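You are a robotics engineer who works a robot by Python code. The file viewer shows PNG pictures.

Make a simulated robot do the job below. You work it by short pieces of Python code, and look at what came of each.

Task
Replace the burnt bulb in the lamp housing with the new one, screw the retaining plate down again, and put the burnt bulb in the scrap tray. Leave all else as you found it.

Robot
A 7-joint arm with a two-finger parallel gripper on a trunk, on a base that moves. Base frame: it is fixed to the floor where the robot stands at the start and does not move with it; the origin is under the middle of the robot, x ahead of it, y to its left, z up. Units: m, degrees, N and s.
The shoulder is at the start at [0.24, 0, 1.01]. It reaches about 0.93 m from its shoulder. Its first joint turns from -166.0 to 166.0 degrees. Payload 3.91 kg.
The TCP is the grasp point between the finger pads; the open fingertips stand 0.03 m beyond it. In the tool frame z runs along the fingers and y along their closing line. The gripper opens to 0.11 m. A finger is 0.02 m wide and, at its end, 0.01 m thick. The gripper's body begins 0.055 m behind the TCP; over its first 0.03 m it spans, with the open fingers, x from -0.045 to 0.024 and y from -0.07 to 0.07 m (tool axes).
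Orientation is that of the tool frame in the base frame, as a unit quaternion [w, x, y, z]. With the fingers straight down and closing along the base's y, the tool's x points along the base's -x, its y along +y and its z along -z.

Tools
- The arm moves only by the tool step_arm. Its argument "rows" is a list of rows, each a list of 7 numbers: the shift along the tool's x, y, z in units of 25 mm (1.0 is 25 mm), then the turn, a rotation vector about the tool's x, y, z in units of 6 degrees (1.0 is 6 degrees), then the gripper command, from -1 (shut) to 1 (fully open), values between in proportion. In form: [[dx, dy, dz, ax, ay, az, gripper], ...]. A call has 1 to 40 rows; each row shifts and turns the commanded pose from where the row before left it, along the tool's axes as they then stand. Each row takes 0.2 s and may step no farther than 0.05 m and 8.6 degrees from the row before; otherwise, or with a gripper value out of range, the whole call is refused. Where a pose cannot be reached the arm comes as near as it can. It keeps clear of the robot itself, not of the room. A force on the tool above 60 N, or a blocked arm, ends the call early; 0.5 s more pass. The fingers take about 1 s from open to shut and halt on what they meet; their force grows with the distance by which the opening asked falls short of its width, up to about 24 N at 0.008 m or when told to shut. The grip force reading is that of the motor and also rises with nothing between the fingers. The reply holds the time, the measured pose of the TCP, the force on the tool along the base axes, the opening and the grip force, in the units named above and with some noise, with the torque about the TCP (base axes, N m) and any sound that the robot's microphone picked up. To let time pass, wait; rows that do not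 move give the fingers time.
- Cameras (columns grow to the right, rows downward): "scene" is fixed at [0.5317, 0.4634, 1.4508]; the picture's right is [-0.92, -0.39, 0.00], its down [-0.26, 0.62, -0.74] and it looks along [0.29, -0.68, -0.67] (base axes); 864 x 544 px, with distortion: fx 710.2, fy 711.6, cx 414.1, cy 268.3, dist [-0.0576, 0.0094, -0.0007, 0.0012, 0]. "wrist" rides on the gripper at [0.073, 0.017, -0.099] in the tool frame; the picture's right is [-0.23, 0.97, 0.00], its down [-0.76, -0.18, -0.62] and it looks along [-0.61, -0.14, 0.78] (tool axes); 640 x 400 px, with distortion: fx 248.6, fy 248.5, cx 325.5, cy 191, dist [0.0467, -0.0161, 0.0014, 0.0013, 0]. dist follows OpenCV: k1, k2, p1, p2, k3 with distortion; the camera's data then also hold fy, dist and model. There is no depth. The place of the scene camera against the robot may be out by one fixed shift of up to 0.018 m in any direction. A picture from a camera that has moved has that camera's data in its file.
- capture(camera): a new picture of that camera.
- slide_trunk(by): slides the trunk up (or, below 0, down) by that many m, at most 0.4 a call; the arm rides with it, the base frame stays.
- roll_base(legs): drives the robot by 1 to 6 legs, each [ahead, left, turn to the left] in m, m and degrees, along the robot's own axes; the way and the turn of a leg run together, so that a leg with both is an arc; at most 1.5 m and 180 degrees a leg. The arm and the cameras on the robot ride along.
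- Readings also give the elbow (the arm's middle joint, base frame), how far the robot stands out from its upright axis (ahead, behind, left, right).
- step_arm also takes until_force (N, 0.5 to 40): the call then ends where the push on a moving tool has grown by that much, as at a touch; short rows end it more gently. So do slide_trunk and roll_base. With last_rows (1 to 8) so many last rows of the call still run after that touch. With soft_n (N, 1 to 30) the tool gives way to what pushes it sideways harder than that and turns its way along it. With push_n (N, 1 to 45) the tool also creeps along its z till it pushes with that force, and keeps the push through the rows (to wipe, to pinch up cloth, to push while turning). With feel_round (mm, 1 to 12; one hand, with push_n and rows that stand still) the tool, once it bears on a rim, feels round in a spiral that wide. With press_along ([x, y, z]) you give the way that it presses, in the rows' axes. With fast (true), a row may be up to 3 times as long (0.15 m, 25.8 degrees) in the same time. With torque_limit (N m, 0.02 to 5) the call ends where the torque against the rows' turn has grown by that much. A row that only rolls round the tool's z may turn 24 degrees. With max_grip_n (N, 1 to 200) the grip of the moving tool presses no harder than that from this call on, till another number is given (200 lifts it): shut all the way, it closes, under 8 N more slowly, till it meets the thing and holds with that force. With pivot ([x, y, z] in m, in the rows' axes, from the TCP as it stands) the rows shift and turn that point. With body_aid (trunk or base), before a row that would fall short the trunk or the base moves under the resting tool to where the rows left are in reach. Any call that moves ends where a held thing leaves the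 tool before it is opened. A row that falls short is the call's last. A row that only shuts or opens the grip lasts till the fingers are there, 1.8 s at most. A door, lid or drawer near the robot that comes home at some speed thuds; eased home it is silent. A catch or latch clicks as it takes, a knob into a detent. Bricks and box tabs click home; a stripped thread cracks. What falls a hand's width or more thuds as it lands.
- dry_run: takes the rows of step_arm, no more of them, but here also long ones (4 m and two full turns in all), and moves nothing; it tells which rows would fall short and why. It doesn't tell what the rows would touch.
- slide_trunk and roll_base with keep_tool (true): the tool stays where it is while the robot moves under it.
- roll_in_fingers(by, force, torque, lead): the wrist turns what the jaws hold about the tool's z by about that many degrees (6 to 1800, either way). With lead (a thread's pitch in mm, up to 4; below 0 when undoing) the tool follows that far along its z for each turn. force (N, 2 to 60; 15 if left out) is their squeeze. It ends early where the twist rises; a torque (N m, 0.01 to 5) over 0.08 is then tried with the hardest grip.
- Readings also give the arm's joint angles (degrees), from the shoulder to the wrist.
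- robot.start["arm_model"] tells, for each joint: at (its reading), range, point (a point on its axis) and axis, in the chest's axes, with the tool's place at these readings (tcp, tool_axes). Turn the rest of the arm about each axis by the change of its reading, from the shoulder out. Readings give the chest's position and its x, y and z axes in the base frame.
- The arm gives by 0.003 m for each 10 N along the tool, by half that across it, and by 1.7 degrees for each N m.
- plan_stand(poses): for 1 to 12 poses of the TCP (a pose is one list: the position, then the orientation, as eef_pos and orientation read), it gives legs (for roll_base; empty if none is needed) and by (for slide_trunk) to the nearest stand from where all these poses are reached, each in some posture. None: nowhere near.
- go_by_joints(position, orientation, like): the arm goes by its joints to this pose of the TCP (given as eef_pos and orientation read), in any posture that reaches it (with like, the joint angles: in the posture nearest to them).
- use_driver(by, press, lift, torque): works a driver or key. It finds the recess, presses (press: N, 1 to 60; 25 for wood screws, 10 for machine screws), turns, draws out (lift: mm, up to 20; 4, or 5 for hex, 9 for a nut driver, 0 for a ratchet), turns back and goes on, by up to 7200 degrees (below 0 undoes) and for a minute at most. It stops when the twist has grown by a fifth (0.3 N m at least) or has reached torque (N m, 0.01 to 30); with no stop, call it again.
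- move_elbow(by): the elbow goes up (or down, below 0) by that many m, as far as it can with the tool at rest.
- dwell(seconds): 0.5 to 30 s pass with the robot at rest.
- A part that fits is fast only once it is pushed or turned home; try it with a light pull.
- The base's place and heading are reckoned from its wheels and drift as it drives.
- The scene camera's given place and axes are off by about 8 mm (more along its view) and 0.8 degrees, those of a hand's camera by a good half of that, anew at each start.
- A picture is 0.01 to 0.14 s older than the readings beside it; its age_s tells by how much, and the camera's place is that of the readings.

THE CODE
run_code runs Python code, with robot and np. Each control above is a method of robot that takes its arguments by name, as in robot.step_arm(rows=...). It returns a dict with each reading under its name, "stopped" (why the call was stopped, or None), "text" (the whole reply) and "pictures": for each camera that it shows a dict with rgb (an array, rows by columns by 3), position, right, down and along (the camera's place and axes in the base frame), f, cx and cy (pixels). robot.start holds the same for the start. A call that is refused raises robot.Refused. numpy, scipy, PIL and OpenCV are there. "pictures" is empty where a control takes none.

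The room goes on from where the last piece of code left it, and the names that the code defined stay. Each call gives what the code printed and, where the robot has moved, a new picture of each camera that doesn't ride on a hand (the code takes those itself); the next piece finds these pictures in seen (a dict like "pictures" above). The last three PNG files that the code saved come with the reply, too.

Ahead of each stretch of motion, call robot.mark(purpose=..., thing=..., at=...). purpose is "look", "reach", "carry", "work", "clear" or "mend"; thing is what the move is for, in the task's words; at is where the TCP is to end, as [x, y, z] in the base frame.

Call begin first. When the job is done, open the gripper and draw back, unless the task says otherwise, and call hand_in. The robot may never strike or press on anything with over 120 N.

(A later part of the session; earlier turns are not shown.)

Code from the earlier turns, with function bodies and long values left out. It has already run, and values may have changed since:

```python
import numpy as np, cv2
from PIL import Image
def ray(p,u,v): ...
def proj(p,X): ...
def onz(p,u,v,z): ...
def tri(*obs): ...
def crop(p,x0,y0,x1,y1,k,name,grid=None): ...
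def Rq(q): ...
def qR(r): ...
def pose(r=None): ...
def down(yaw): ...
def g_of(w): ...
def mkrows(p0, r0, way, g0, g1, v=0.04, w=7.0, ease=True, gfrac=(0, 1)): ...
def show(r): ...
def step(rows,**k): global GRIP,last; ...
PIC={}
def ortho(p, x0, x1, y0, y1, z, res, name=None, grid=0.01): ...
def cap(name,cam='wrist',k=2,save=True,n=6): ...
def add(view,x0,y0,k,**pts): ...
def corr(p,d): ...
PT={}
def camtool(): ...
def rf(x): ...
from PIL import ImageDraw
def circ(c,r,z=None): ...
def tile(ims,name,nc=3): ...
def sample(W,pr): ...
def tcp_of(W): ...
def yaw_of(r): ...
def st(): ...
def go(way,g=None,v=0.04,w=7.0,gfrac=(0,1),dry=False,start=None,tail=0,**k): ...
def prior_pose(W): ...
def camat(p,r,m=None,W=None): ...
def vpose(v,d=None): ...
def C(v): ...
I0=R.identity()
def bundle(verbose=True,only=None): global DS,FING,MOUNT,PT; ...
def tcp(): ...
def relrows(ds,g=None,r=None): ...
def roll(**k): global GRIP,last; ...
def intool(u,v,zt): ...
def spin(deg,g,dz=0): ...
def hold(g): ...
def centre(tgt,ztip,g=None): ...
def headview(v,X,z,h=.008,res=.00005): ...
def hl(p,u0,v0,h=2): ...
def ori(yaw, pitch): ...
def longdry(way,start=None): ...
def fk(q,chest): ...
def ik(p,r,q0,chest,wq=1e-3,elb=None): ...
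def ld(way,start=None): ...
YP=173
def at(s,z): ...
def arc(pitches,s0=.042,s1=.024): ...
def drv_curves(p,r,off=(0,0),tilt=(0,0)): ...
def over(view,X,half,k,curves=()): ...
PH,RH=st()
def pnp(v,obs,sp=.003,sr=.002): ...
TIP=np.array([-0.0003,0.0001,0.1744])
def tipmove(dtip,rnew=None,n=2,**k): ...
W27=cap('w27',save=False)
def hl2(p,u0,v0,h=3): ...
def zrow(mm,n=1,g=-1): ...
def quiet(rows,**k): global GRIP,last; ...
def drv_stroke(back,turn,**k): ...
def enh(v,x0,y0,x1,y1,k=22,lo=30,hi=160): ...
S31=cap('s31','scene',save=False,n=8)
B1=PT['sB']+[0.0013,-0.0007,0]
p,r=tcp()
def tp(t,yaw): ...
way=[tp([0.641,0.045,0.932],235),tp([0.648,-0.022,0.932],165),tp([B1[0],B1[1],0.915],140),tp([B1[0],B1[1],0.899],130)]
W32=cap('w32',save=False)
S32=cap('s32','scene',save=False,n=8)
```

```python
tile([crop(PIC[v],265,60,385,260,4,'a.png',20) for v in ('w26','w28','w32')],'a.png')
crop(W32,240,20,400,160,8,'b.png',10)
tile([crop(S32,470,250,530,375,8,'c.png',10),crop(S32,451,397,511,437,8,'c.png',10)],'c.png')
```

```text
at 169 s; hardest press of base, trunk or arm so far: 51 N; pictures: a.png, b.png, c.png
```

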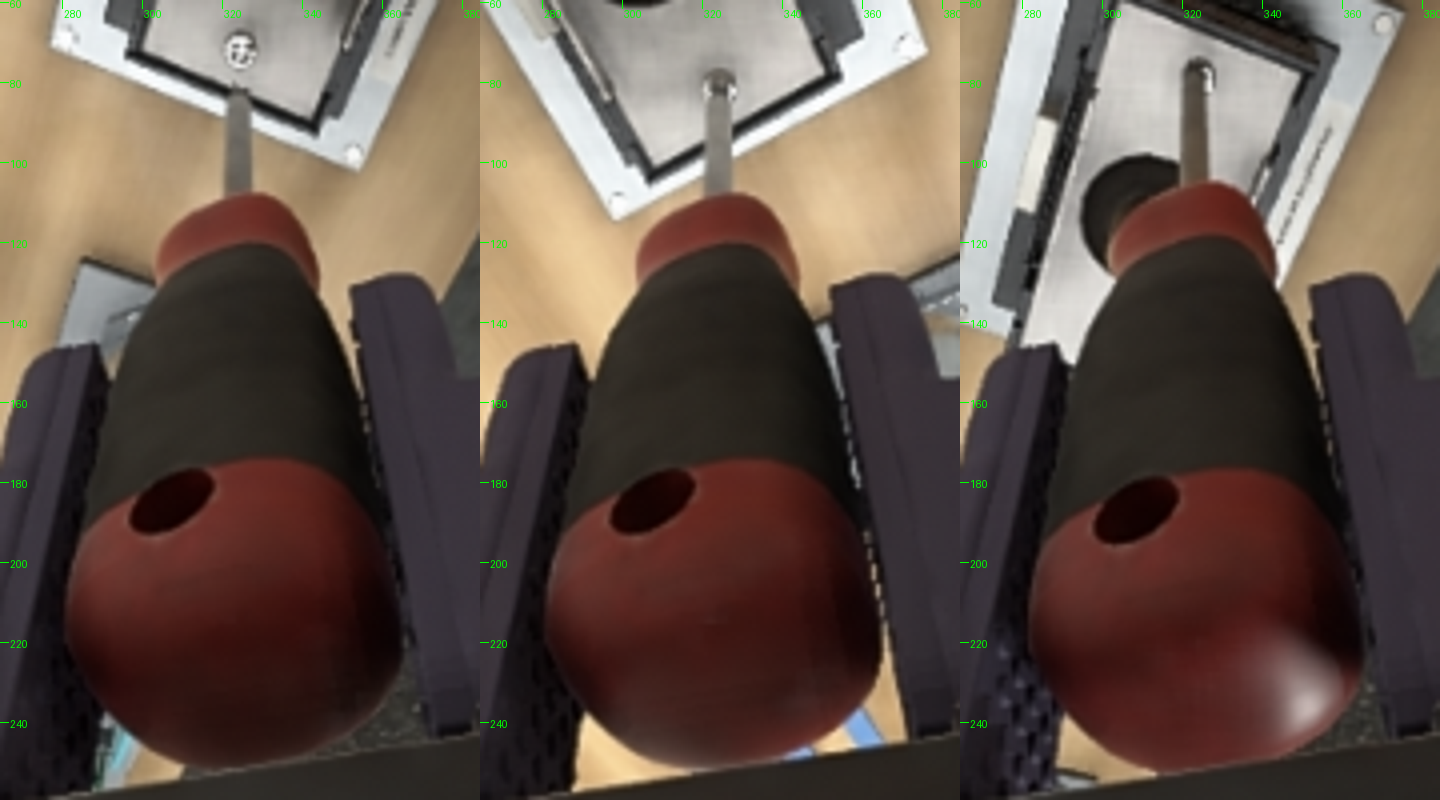

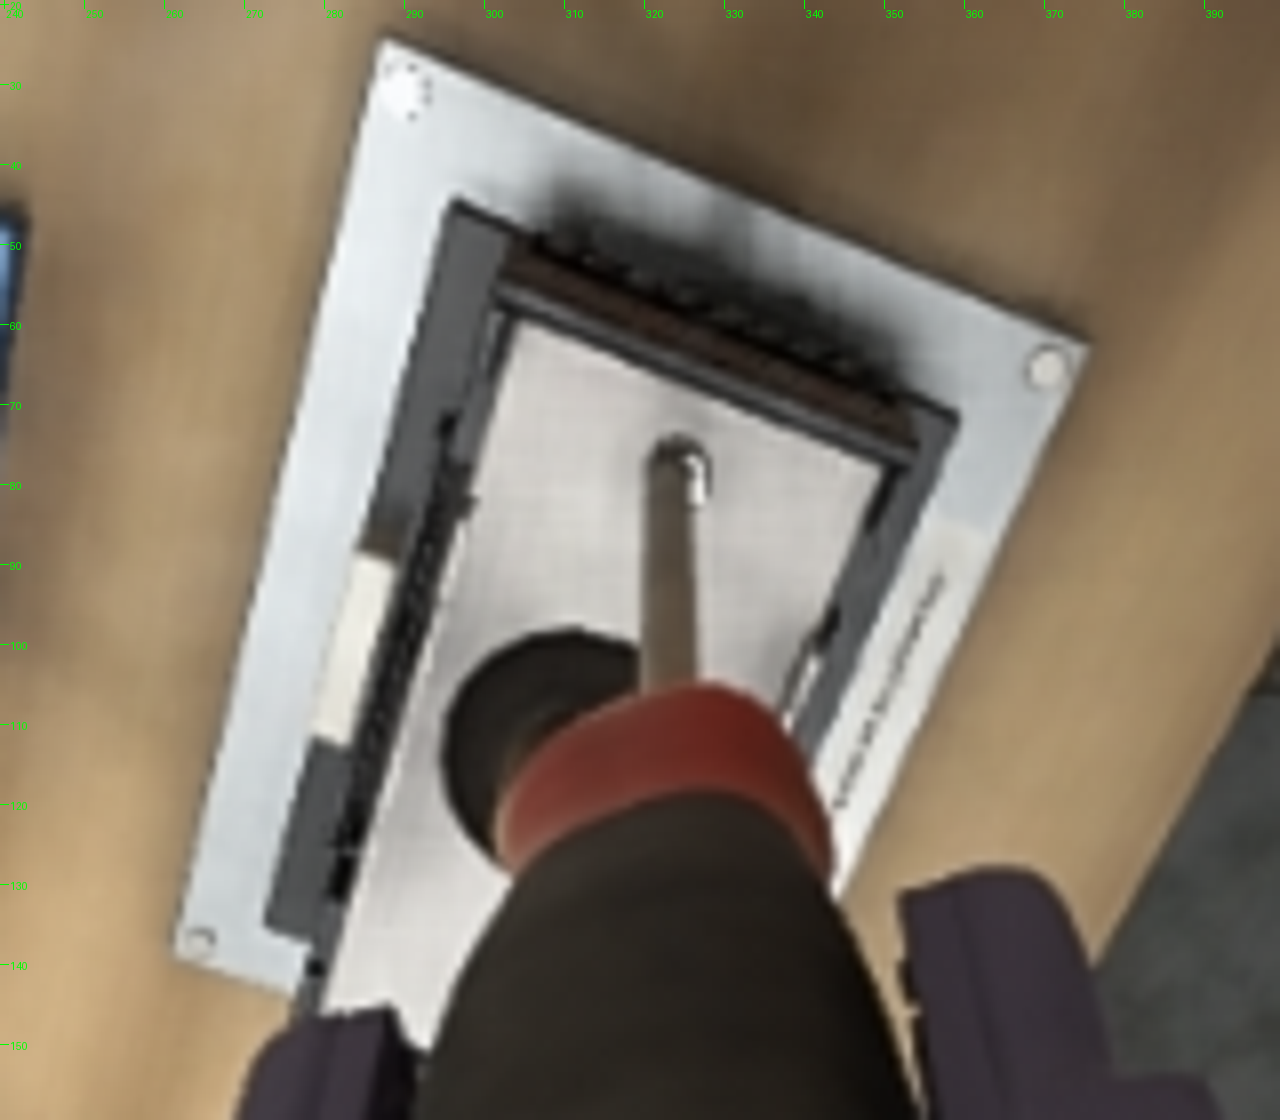

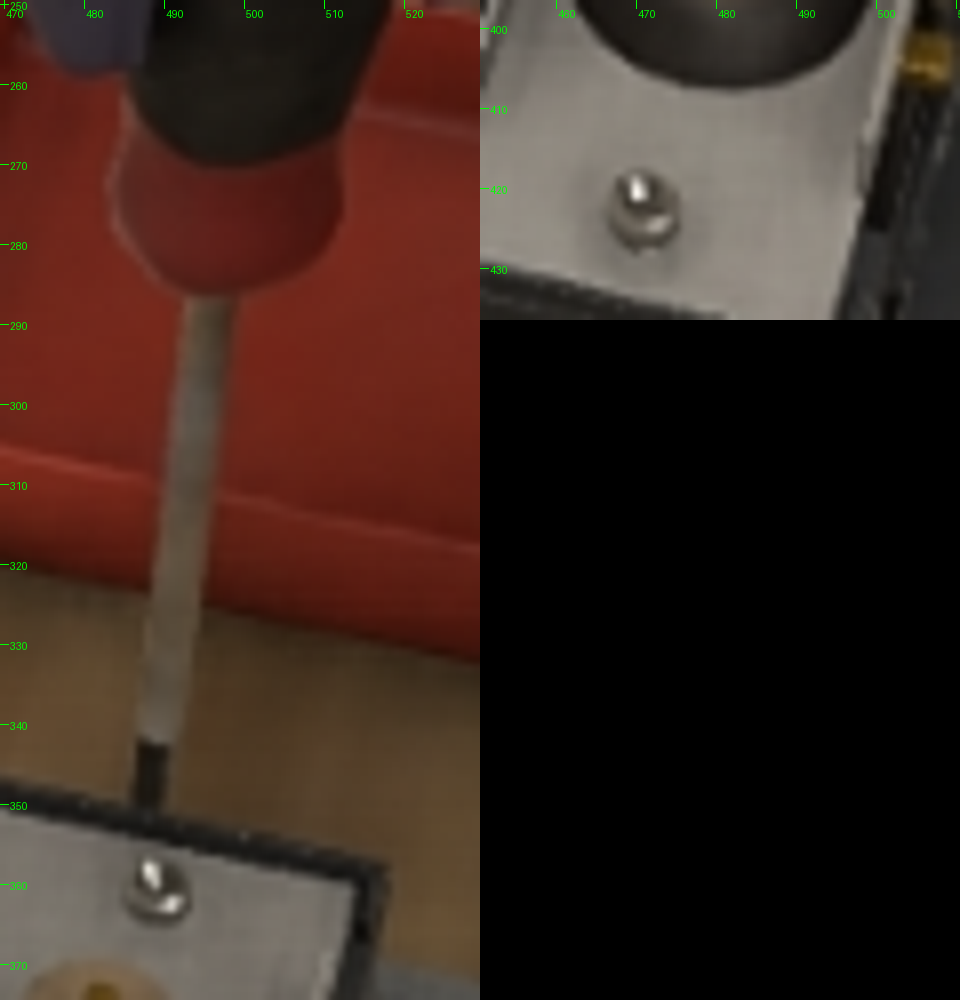

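```python
pnp('w32',[('c4',(370.2,65.3)),('k4',(376,62)),('c2',(264.2,137)),('k2',(260.8,139.3)),('p3',(304.3,59.4)),('p4',(350,77)),('sB',(324,79))])
p,r=vpose('w32')
X2,e=tri((C('w32'),322.6,77.9),(C('s32'),488.7,341.5)); t2=r.inv().apply(X2-p); print('shank end',X2,e,t2)
tipn=t2+(t2-[0,0,.005])/np.linalg.norm(t2-[0,0,.005])*0.013; X=p+r.apply(tipn); print('tip in tool',tipn,'world',X,'to screw',PT['sB']-X)
robot.mark(purpose='mend',thing='screwdriver, back in line on the right screw',at=[B1[0],B1[1],1.066])
d=PT['sB']-X
quiet(relrows([[d[0]/2,d[1]/2,-.001],[d[0]/2,d[1]/2,-.002]]+[[0,0,-.001]]*10),until_force=4)
W33=cap('w33',save=False); S33=cap('s33','scene',save=False,n=8)
tile([crop(W33,305,55,345,95,16,'a.png',5),crop(S33,469,335,509,375,16,'a.png',5)],'a.png')
```

```text
pnp [-0.0015  0.0003 -0.0002  0.      0.0002 -0.0002] res [-0.  -0.6 -0.5  0.5  0.5  0.5 -0.  -0.4  0.2 -1.4 -0.3  1.5  0.1 -0. ]
shank end [ 0.6519 -0.0372  0.9119] [0.0002, 0.0002] [ 0.0058 -0.      0.1617]
tip in tool [ 0.0063 -0.      0.1747] world [ 0.6522 -0.0375  0.8989] to screw [-0.0043  0.0057 -0.0089]
t 172.3 tcp [ 0.6429 -0.0263  1.0645] yaw 130 F [0.2, -1.2, 1.0] Tz -0.03 w 0.0329 23.8 j2 102.9 stopped in row 12: the force on the tool changed by as much  []
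at 172 s; hardest press of base, trunk or arm so far: 51 N; pictures: scene, a.png
```

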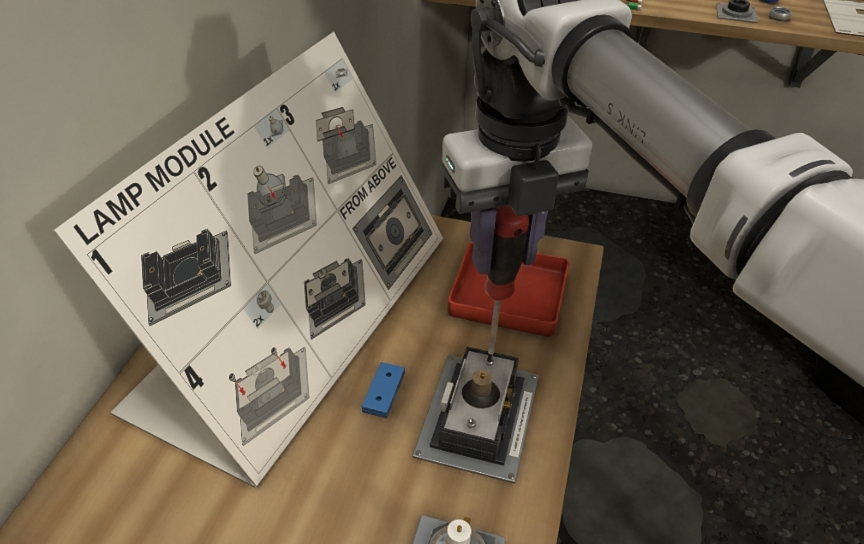

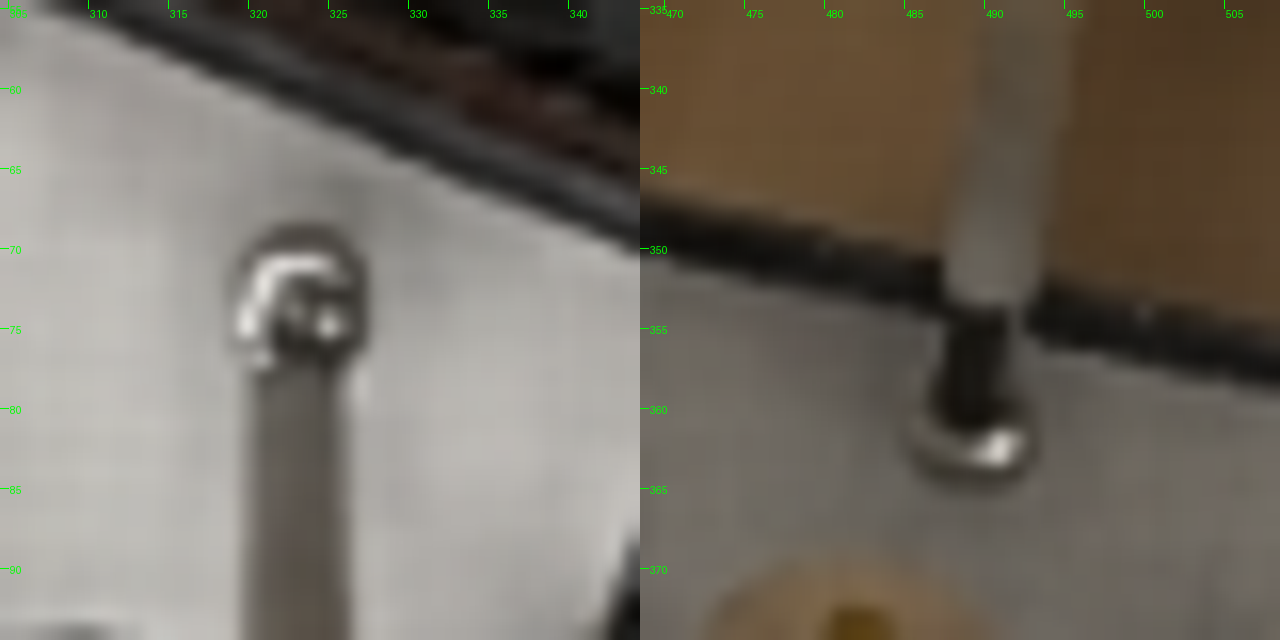

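```python
quiet(zrow(2)+[[0.0023/.025,0,0,0,0,0,-1]]*3+hold(-1))
W34=cap('w34',save=False); S34=cap('s34','scene',save=False,n=8)
tile([crop(W34,305,60,345,100,16,'a.png',5),crop(S34,469,335,509,375,16,'a.png',5)],'a.png')
```

```text
t 173.4 tcp [ 0.6463 -0.0317  1.0635] yaw 130 F [-1.3, 0.8, 2.6] Tz 0.0 w 0.0329 23.6 j2 103.1  []
at 174 s; hardest press of base, trunk or arm so far: 51 N; pictures: scene, a.png
```

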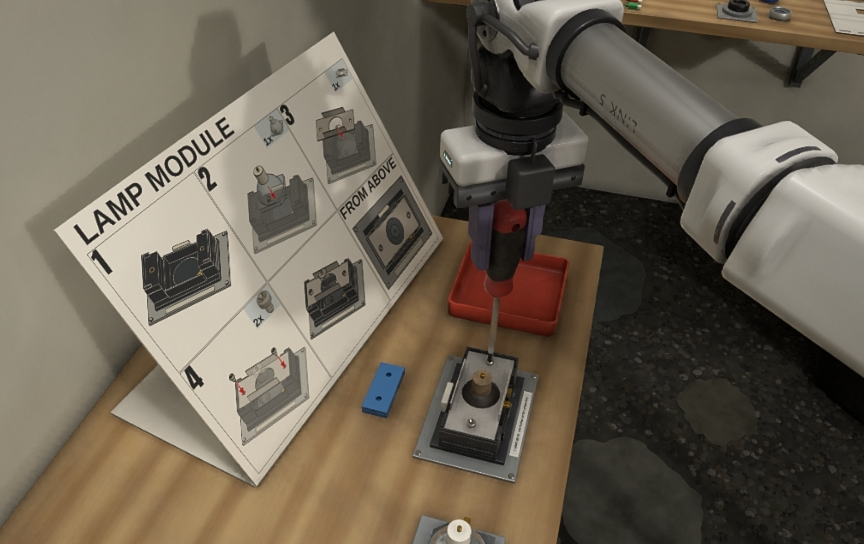

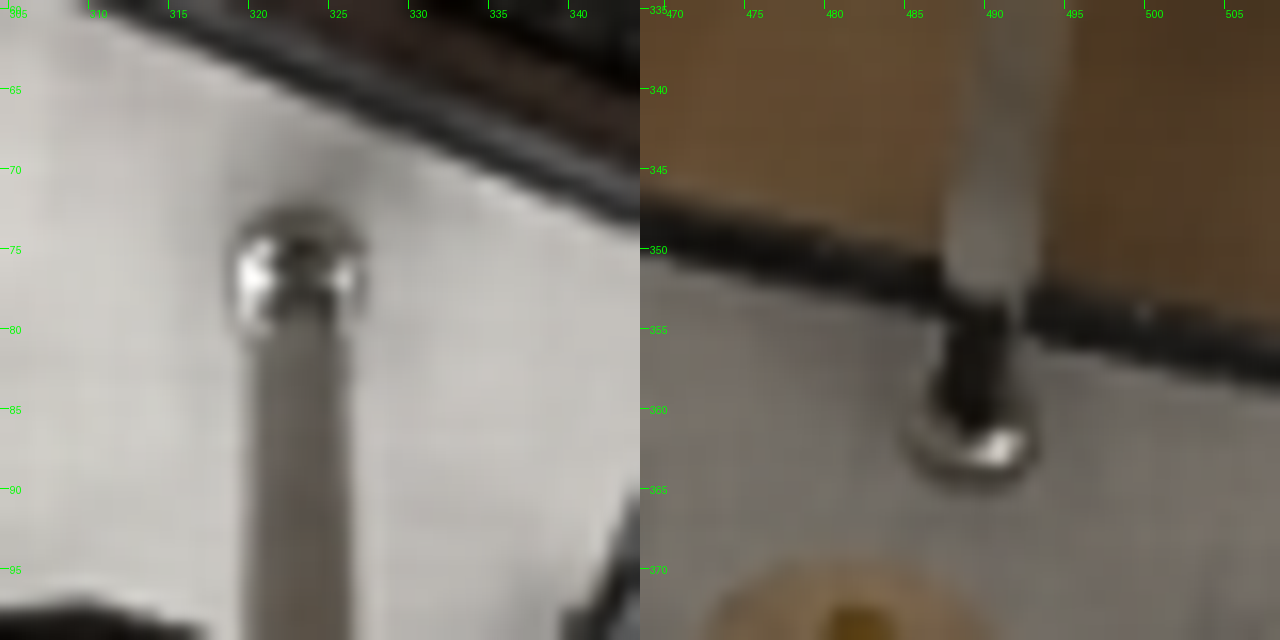

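```python
quiet(zrow(1)+[[0.0017/.025,0,0,0,0,0,-1]]*3+hold(-1))
W34=cap('w34',save=False); S34=cap('s34','scene',save=False,n=8)
tile([crop(W34,305,60,345,100,16,'a.png',5),crop(W27,305,60,345,100,16,'a.png',5),crop(S34,469,335,509,375,16,'a.png',5)],'a.png')
```

```text
t 174.6 tcp [ 0.6513 -0.0348  1.0632] yaw 130 F [-1.6, 0.2, 6.9] Tz -0.01 w 0.0329 23.9 j2 102.9  []
at 175 s; hardest press of base, trunk or arm so far: 51 N; pictures: scene, a.png
```

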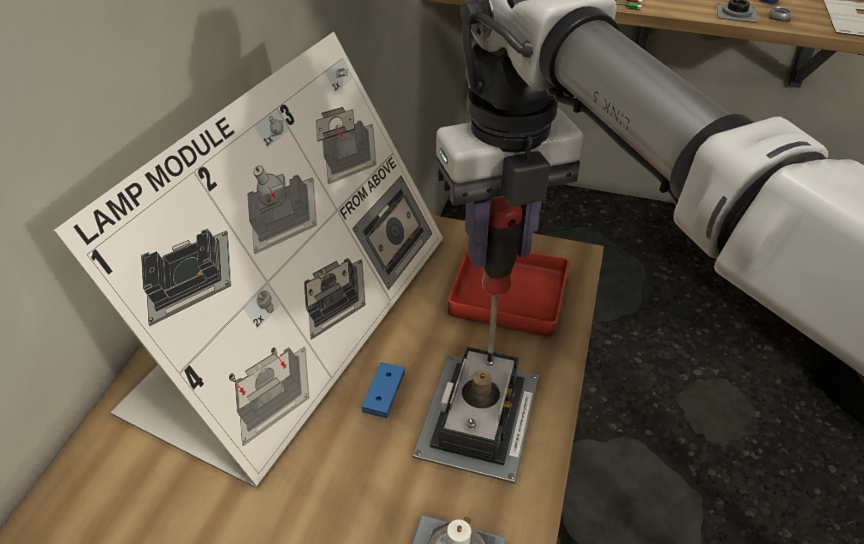

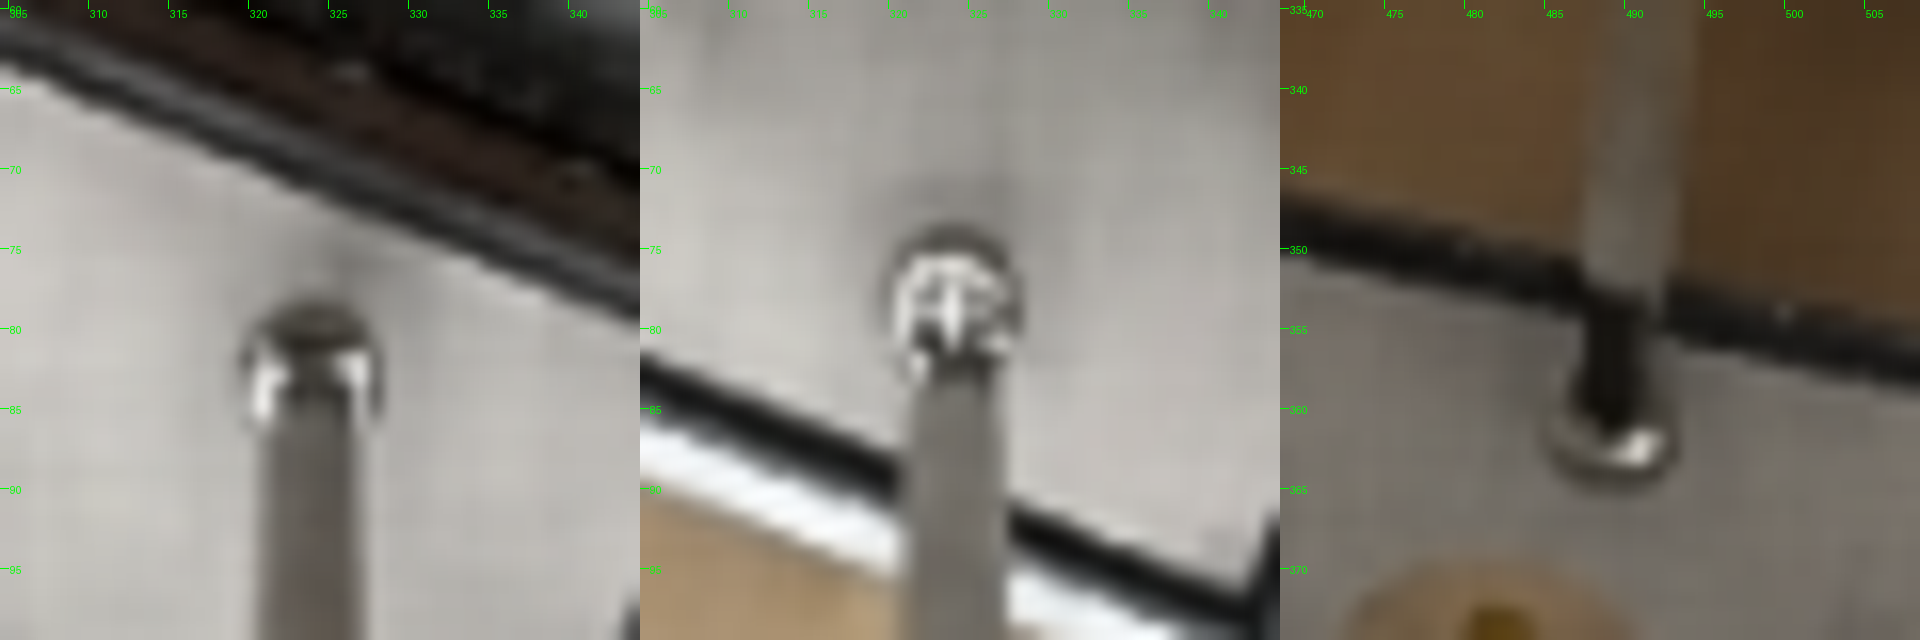

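```python
quiet([[-0.003/.025,0,-0.001/.025,0,0,0,-1]]+zrow(-8.5,2)+hold(-1)); st()
W35=cap('w35',save=False); S35=cap('s35','scene',save=False,n=8)
tile([crop(W35,305,60,345,100,16,'a.png',5),crop(S35,469,335,509,375,16,'a.png',5)],'a.png')
```

```text
t 175.6 tcp [ 0.6503 -0.0322  1.07  ] yaw 130 F [0.1, 0.3, -0.8] Tz 0.01 w 0.0333 23.7 j2 103.4  []
   tcp [ 0.6503 -0.0322  1.07  ] tip [ 0.6504 -0.0323  1.04  ] yaw 130.00 z [ 0.003  -0.0012 -1.    ]
at 176 s; hardest press of base, trunk or arm so far: 51 N; pictures: scene, a.png
```

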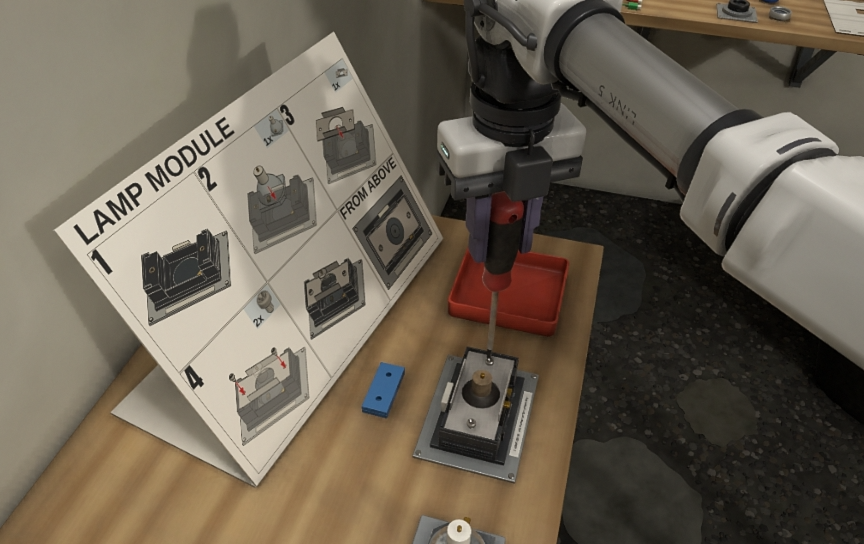

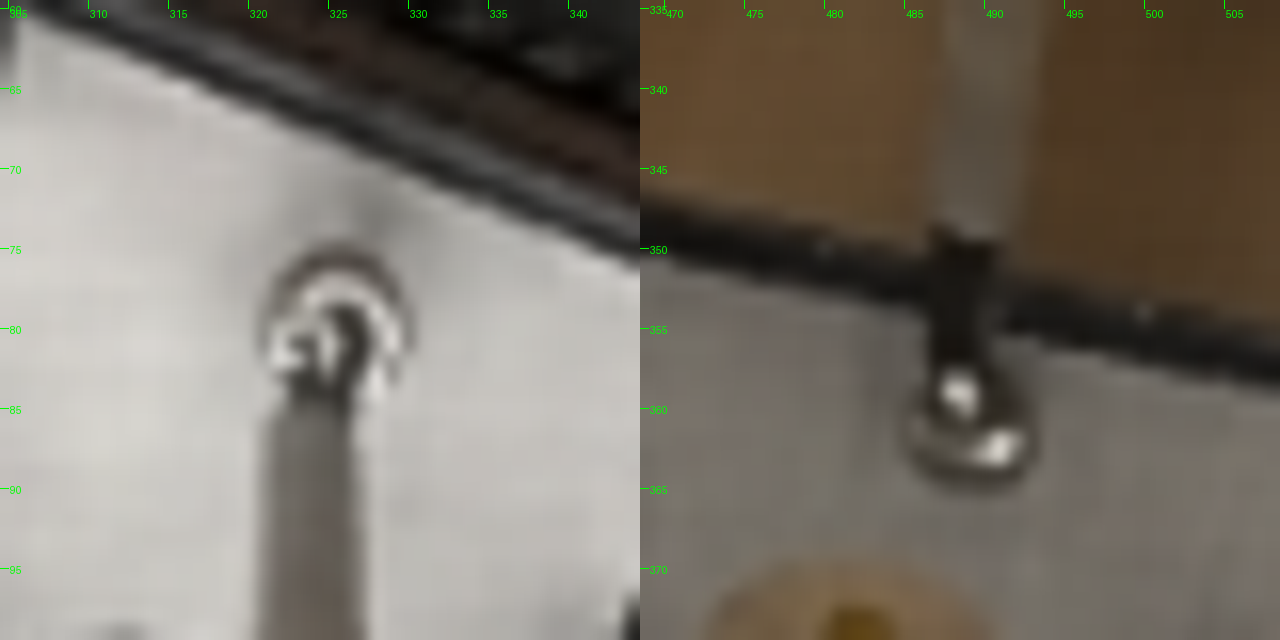

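```python
robot.mark(purpose='work',thing='right screw, undo with the screwdriver',at=[0.649,-0.032,1.066])
quiet([[-0.0008/.025,0.001/.025,0,0,0,0,-1]])
last=robot.use_driver(by=-1000,press=10,lift=4); show(last); st()
W36=cap('w36',save=False); S36=cap('s36','scene',save=False,n=8)
tile([crop(W36,305,60,345,100,16,'a.png',5),crop(S36,469,335,509,375,16,'a.png',5)],'a.png')
print(hl2(S35,491,362,2),hl2(S36,491,361,2))
```

```text
t 176.2 tcp [ 0.6484 -0.0327  1.0698] yaw 130 F [-0.5, 0.6, -0.9] Tz -0.05 w 0.0333 23.6 j2 103.4  []
t 234.6 pos [ 0.6476 -0.0312  1.0696] z [ 0.0015  0.0143 -0.9999] y [0.982  0.1886 0.0042] F [0.1, -0.1, -0.6] T [0.01, 0.01, 0.0] w 0.0333 gf 24.2 stop None
   joints [-37.2, 112.6, 99.3, 80.0, 66.7, 85.9, -141.2] elbow [0.3523, 0.173, 1.2885]
   >> hardest press of base, trunk or arm so far: 51 N
   >> stops so far: 1
   >> turned: -393.0
   tcp [ 0.6479 -0.0311  1.0682] tip [ 0.6479 -0.0307  1.0382] yaw -79.05 z [ 0.001   0.0142 -0.9999]
(np.float64(490.69), np.float64(362.27)) (np.float64(490.81), np.float64(361.79))
at 235 s; hardest press of base, trunk or arm so far: 51 N; pictures: scene, a.png
```

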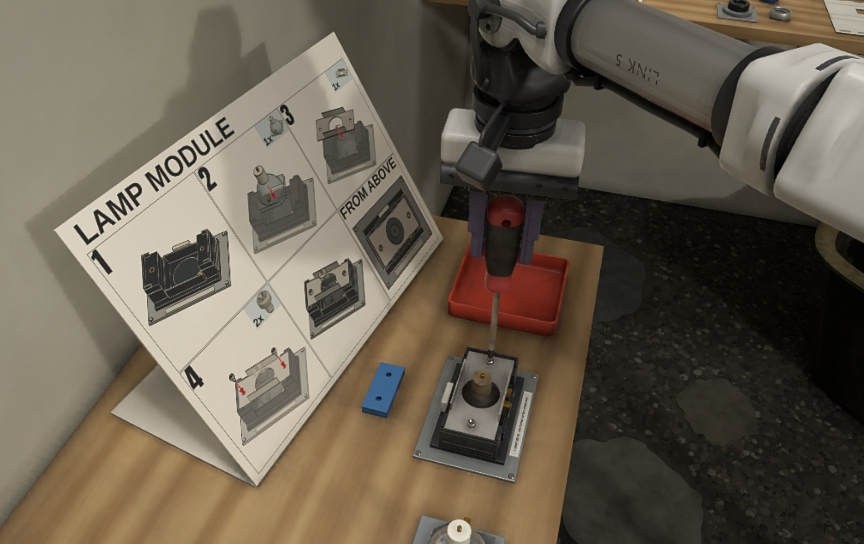

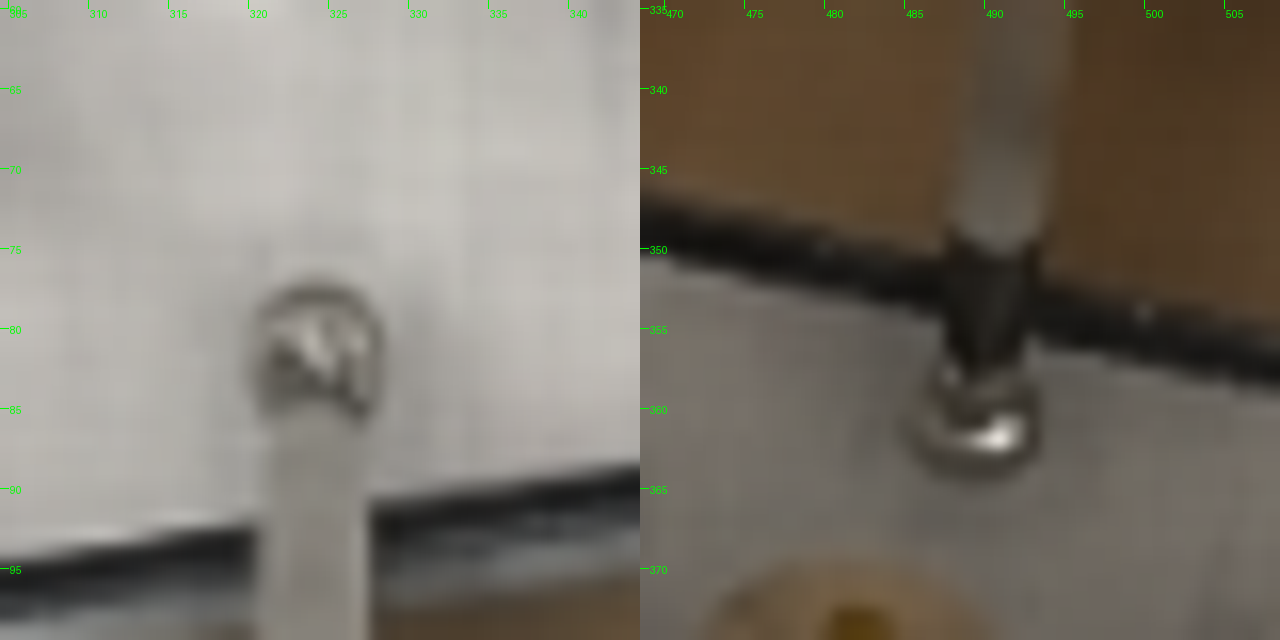

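```python
quiet(zrow(-2)+spin(180,-1)+hold(-1))
W37=cap('w37',save=False); S37=cap('s37','scene',save=False,n=8)
tile([crop(W37,305,60,345,100,16,'a.png',5),crop(S37,469,335,509,375,16,'a.png',5)],'a.png')
```

```text
t 237.0 tcp [ 0.6481 -0.0319  1.0693] yaw 101 F [0.9, 0.1, -0.6] Tz 0.03 w 0.0333 24.5 j2 102.3  []
at 237 s; hardest press of base, trunk or arm so far: 51 N; pictures: scene, a.png
```

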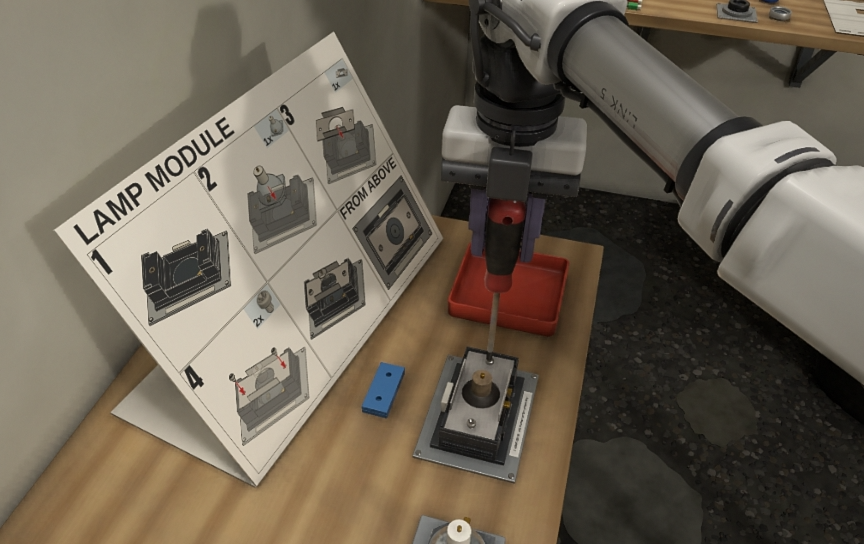

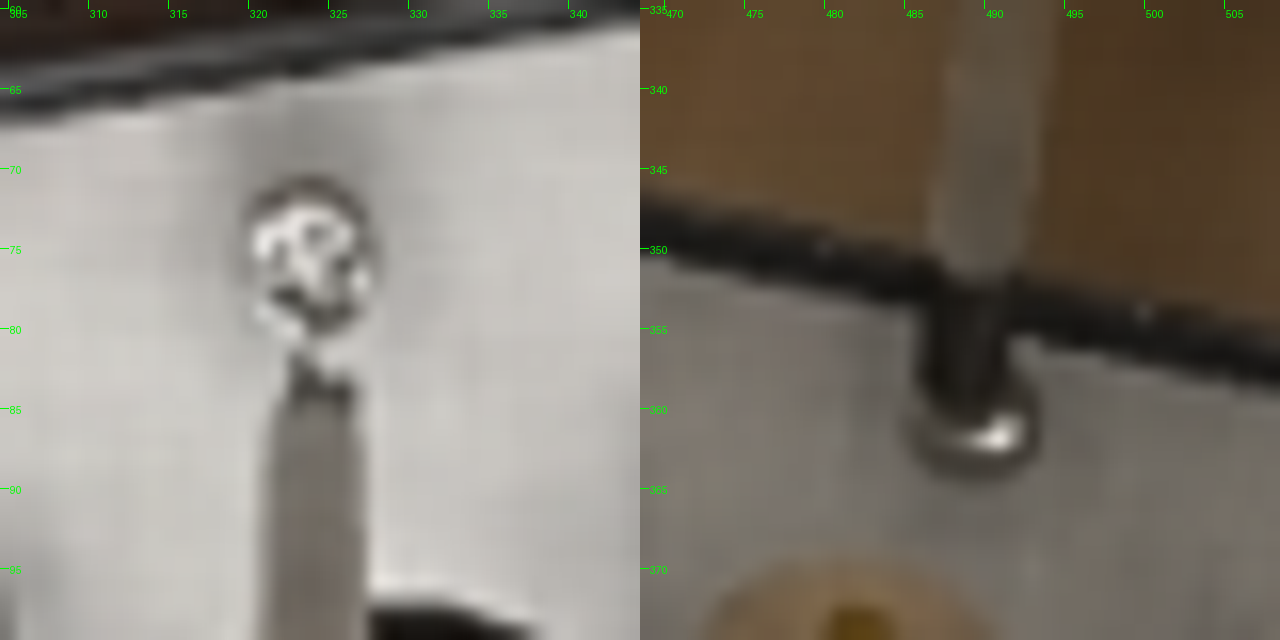

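```python
CT=camat(np.zeros(3),I0)
def aim_err(us,vs,ut,vt,gap):
    a=intool(us,vs,.1746+gap); b=intool(ut,vt,.1746); d=a-b; d[2]=0; return d
p,r=st()
d=r.apply(aim_err(323.9,75.7,324.2,81.7,.0035)); print(d)
tipmove(d+[0,0,.002],down(120))
W38=cap('w38',save=False); S38=cap('s38','scene',save=False,n=8)
tile([crop(W38,305,60,345,100,16,'a.png',5),crop(S38,469,335,509,375,16,'a.png',5)],'a.png')
```

```text
tcp [ 0.6481 -0.0319  1.0693] tip [ 0.6482 -0.0315  1.0393] yaw 101.15 z [ 0.0035  0.0147 -0.9999]
[ 0.0001 -0.0047 -0.0001]
t 238.3 pos [ 0.6468 -0.0326  1.0728] z [ 0.0025 -0.0037 -1.    ] y [-0.8683 -0.4961 -0.0003] F [0.2, -0.4, -1.4] T [-0.01, 0.02, -0.02] w 0.0333 gf 24.8 stop None
   joints [-38.1, 102.9, 86.5, 80.0, 77.8, 95.2, 17.2] elbow [0.3614, 0.1869, 1.2378]
   >> joints allow a turn about the tool's z of: [150.0, -190.0]
   >> hardest press of base, trunk or arm so far: 51 N
   >> stops so far: 1
   tcp [ 0.6477 -0.0333  1.0719] tip [ 0.6478 -0.0335  1.0419] yaw 119.65 z [ 0.0031 -0.0041 -1.    ]
at 238 s; hardest press of base, trunk or arm so far: 51 N; pictures: scene, a.png
```

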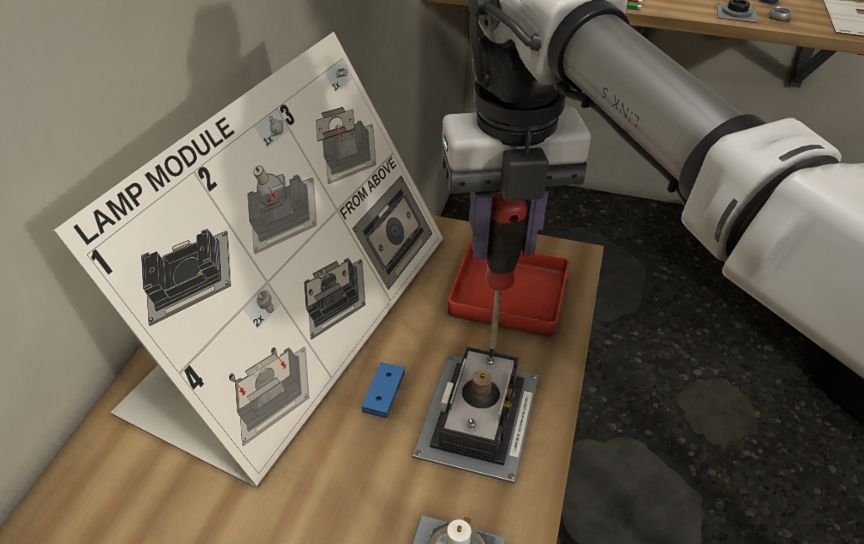

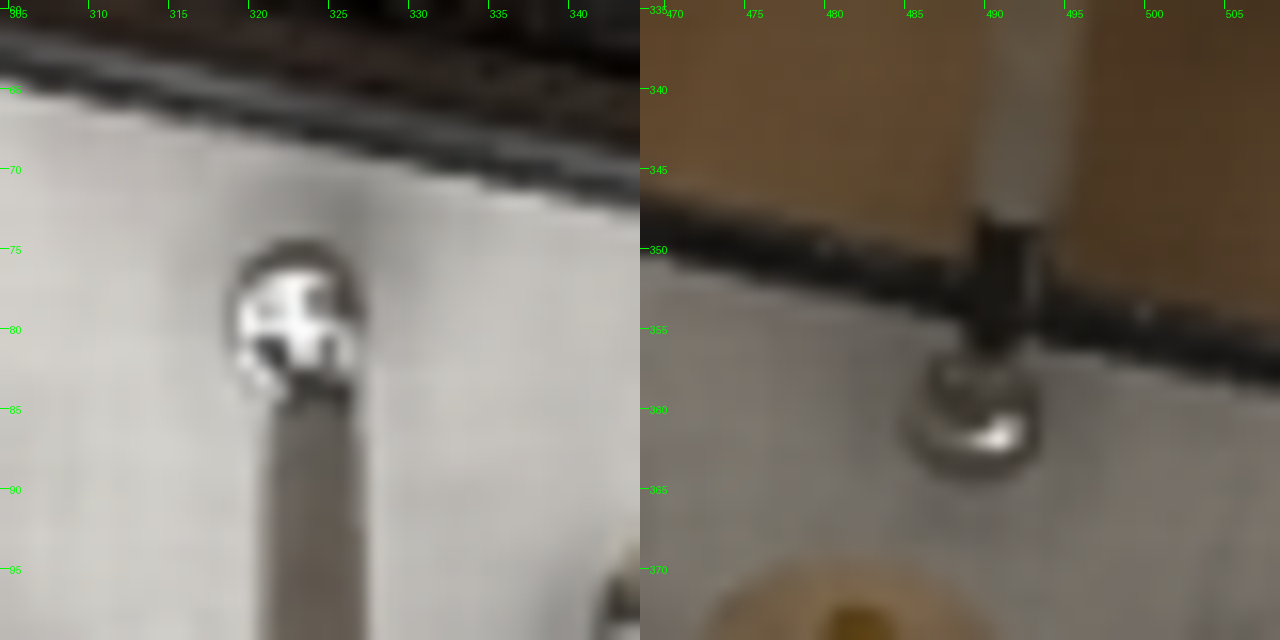

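```python
quiet([[0.0002/.025,-0.0008/.025,0.001/.025,0,0,0,-1]])
last=robot.use_driver(by=-630,press=10,lift=4); show(last); st()
W39=cap('w39',save=False); S39=cap('s39','scene',save=False,n=8)
tile([crop(W39,305,60,345,100,16,'a.png',5),crop(S39,469,335,509,375,16,'a.png',5)],'a.png')
print(hl2(S35,491,362,2),hl2(S39,491,361,2))
```

```text
t 238.9 tcp [ 0.6488 -0.0332  1.0703] yaw 120 F [0.6, 0.5, -1.8] Tz -0.03 w 0.0333 24.0 j2 102.8  []
t 276.4 pos [ 0.6479 -0.0316  1.0657] z [ 0.0061  0.0082 -0.9999] y [ 0.9949 -0.1003  0.0052] F [0.5, 0.4, -0.4] T [-0.01, -0.01, 0.0] w 0.0332 gf 23.9 stop None
   joints [-37.8, 111.3, 97.7, 80.5, 68.4, 86.5, -125.1] elbow [0.3513, 0.1817, 1.2803]
   >> hardest press of base, trunk or arm so far: 51 N
   >> stops so far: 1
   >> turned: -628.0
   tcp [ 0.6478 -0.0316  1.0659] tip [ 0.648  -0.0313  1.0359] yaw -95.74 z [ 0.0066  0.0091 -0.9999]
(np.float64(490.69), np.float64(362.27)) (np.float64(491.04), np.float64(360.8))
at 276 s; hardest press of base, trunk or arm so far: 51 N; pictures: scene, a.png
```

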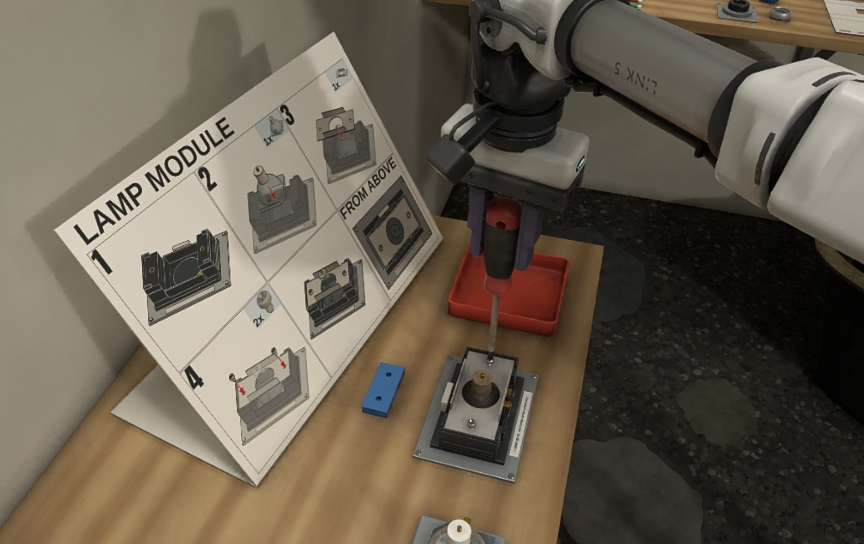

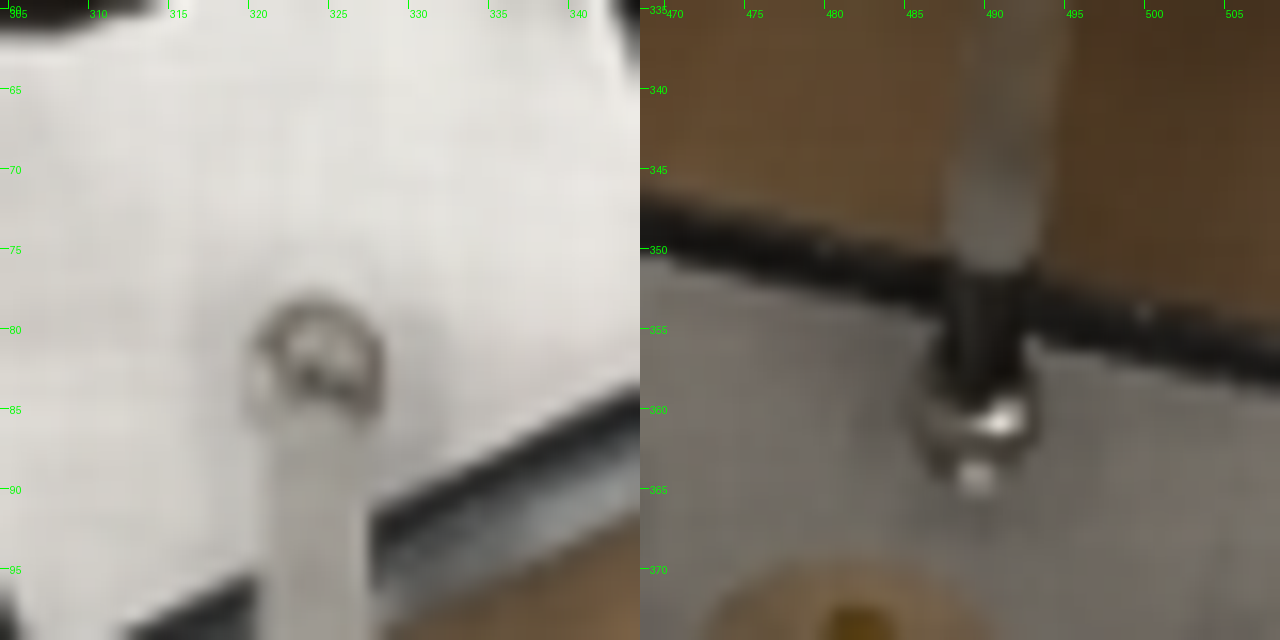

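```python
robot.mark(purpose='carry',thing='screwdriver, to its rest at the bench edge',at=list(PH))
p,r=tcp()
way=[(p+[0,0,.02],r),(p+[0,0.005,.045],down(245)),([0.63,0.08,1.115],ori(200,-12)),([0.585,0.19,1.065],ori(177,-48)),([0.55,0.25,0.955],ori(YP,-80)),(PH+[0.0,0,0.018],RH)]
d=go(way,w=8,dry=True)
if 'every' in d['text']:
    go(way,w=8); W40=cap('w40')
```

```text
21 every row is in reach
t 281.1 pos [0.5373 0.2571 0.8868] z [ 0.9906 -0.1254 -0.0553] y [-0.1257 -0.9921 -0.0008] F [0.4, -0.5, -1.4] T [0.01, 0.06, -0.01] w 0.0332 gf 24.0 stop None
   joints [-112.4, 59.5, 111.5, 110.2, 144.4, -3.9, -18.1] elbow [-0.0219, 0.2904, 0.9623]
   >> joints allow a turn about the tool's z of: [210.0, -190.0]
   >> hardest press of base, trunk or arm so far: 51 N
   >> stops so far: 1
   tcp [0.5382 0.2569 0.887 ] tip [0.568  0.2531 0.8853] yaw 172.72 z [ 0.9904 -0.1264 -0.0551]
at 281 s; hardest press of base, trunk or arm so far: 51 N; pictures: scene, w40.png
```

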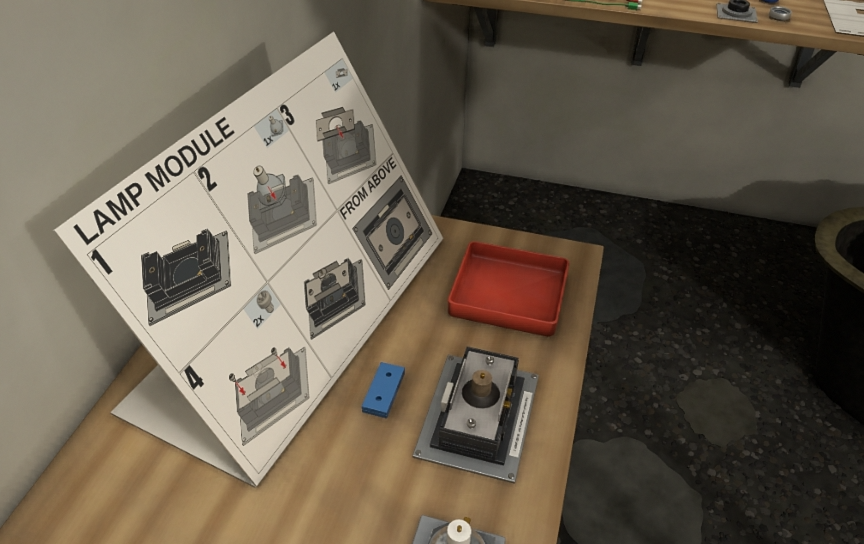

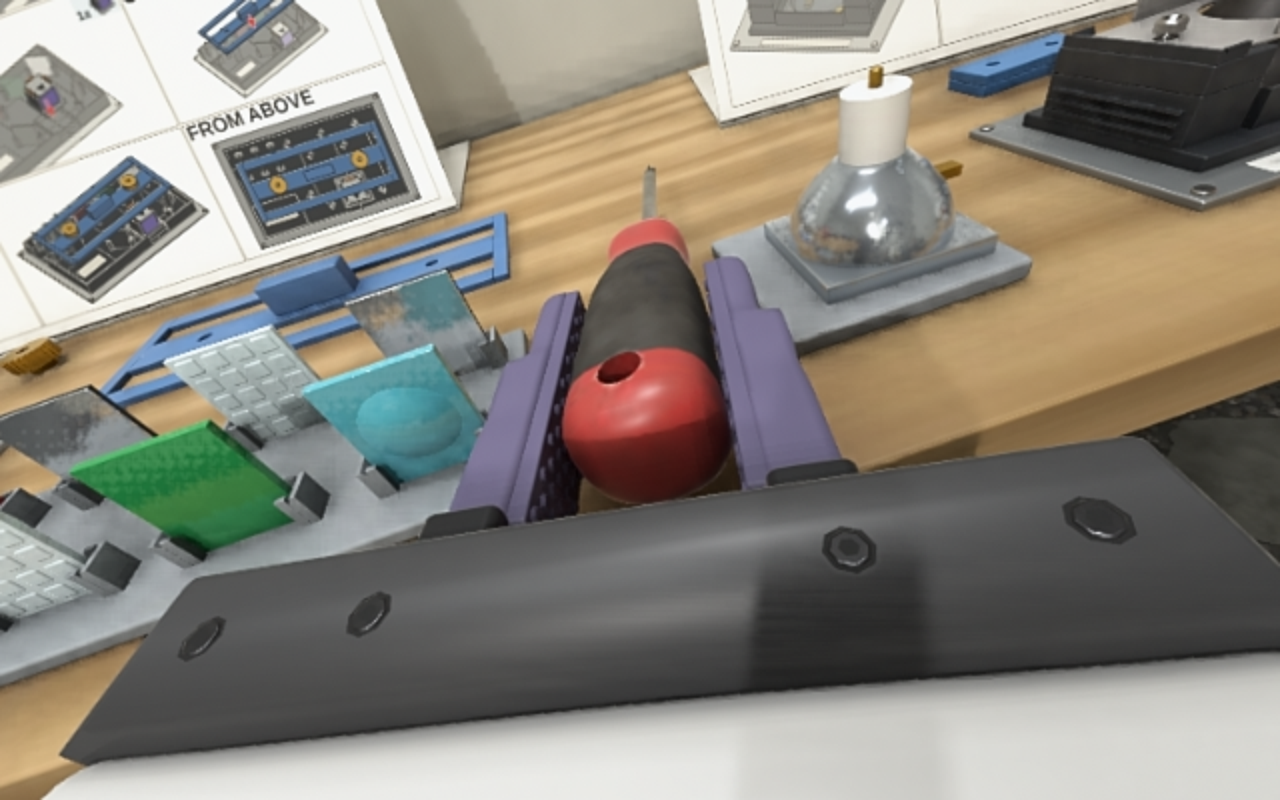

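```python
quiet(relrows([[0,0,-.009],[0,0,-.006]]+[[0,0,-.002]]*6),until_force=2.5); PH2,RH2=st()
robot.mark(purpose='clear',thing='screwdriver',at=list(PH2+[0,0,.05]))
quiet(hold(g_of(0.046))); W41=cap('w41',save=False)
A1=PT['sA']+[0.0005,-0.0002,0]
robot.mark(purpose='reach',thing='left screw',at=[A1[0],A1[1],0.9205])
way=[(PH2+[0,0,.05],RH2),([0.56,0.23,0.98],ori(168,-62)),([0.625,0.10,0.995],ori(140,-12)),([A1[0],A1[1],0.965],down(125)),([A1[0],A1[1],0.934],down(125))]
d=go(way,g=g_of(0.017),gfrac=(.3,.8),w=8,dry=True)
if 'every' in d['text']:
    go(way,g=g_of(0.017),gfrac=(.3,.8),w=8); W42=cap('w42',save=False); crop(W42,270,90,390,190,10,'a.png',10)
```

```text
t 283.1 tcp [0.5369 0.2568 0.8669] yaw 173 F [1.0, 0.5, 0.9] Tz 0.03 w 0.0332 24.4 j2 58.1 stopped in row 7: the force on the tool changed by as much a []
   tcp [0.5369 0.2568 0.8669] tip [0.5666 0.253  0.8655] yaw 172.70 z [ 0.9908 -0.1267 -0.0466]
t 283.9 tcp [0.5375 0.2563 0.866 ] yaw 173 F [0.0, 1.1, 1.3] Tz 0.01 w 0.0456 0.0 j2 58.4  []
16 every row is in reach
t 287.6 pos [0.6403 0.0514 0.9354] z [ 0.0009  0.0018 -1.    ] y [-0.8204 -0.5717 -0.0018] F [0.7, -0.6, -0.6] T [0.0, 0.01, 0.0] w 0.0168 gf 0.0 stop None
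   joints [-45.0, 104.6, 109.0, 84.9, 73.2, 73.2, 20.2] elbow [0.3372, 0.2208, 1.234]
   >> joints allow a turn about the tool's z of: [150.0, -200.0]
   >> hardest press of base, trunk or arm so far: 51 N
   >> stops so far: 1
   tcp [0.6402 0.0516 0.9351] tip [0.6402 0.0516 0.9051] yaw 124.83 z [-0.0007  0.0026 -1.    ]
at 288 s; hardest press of base, trunk or arm so far: 51 N; pictures: scene, a.png
```

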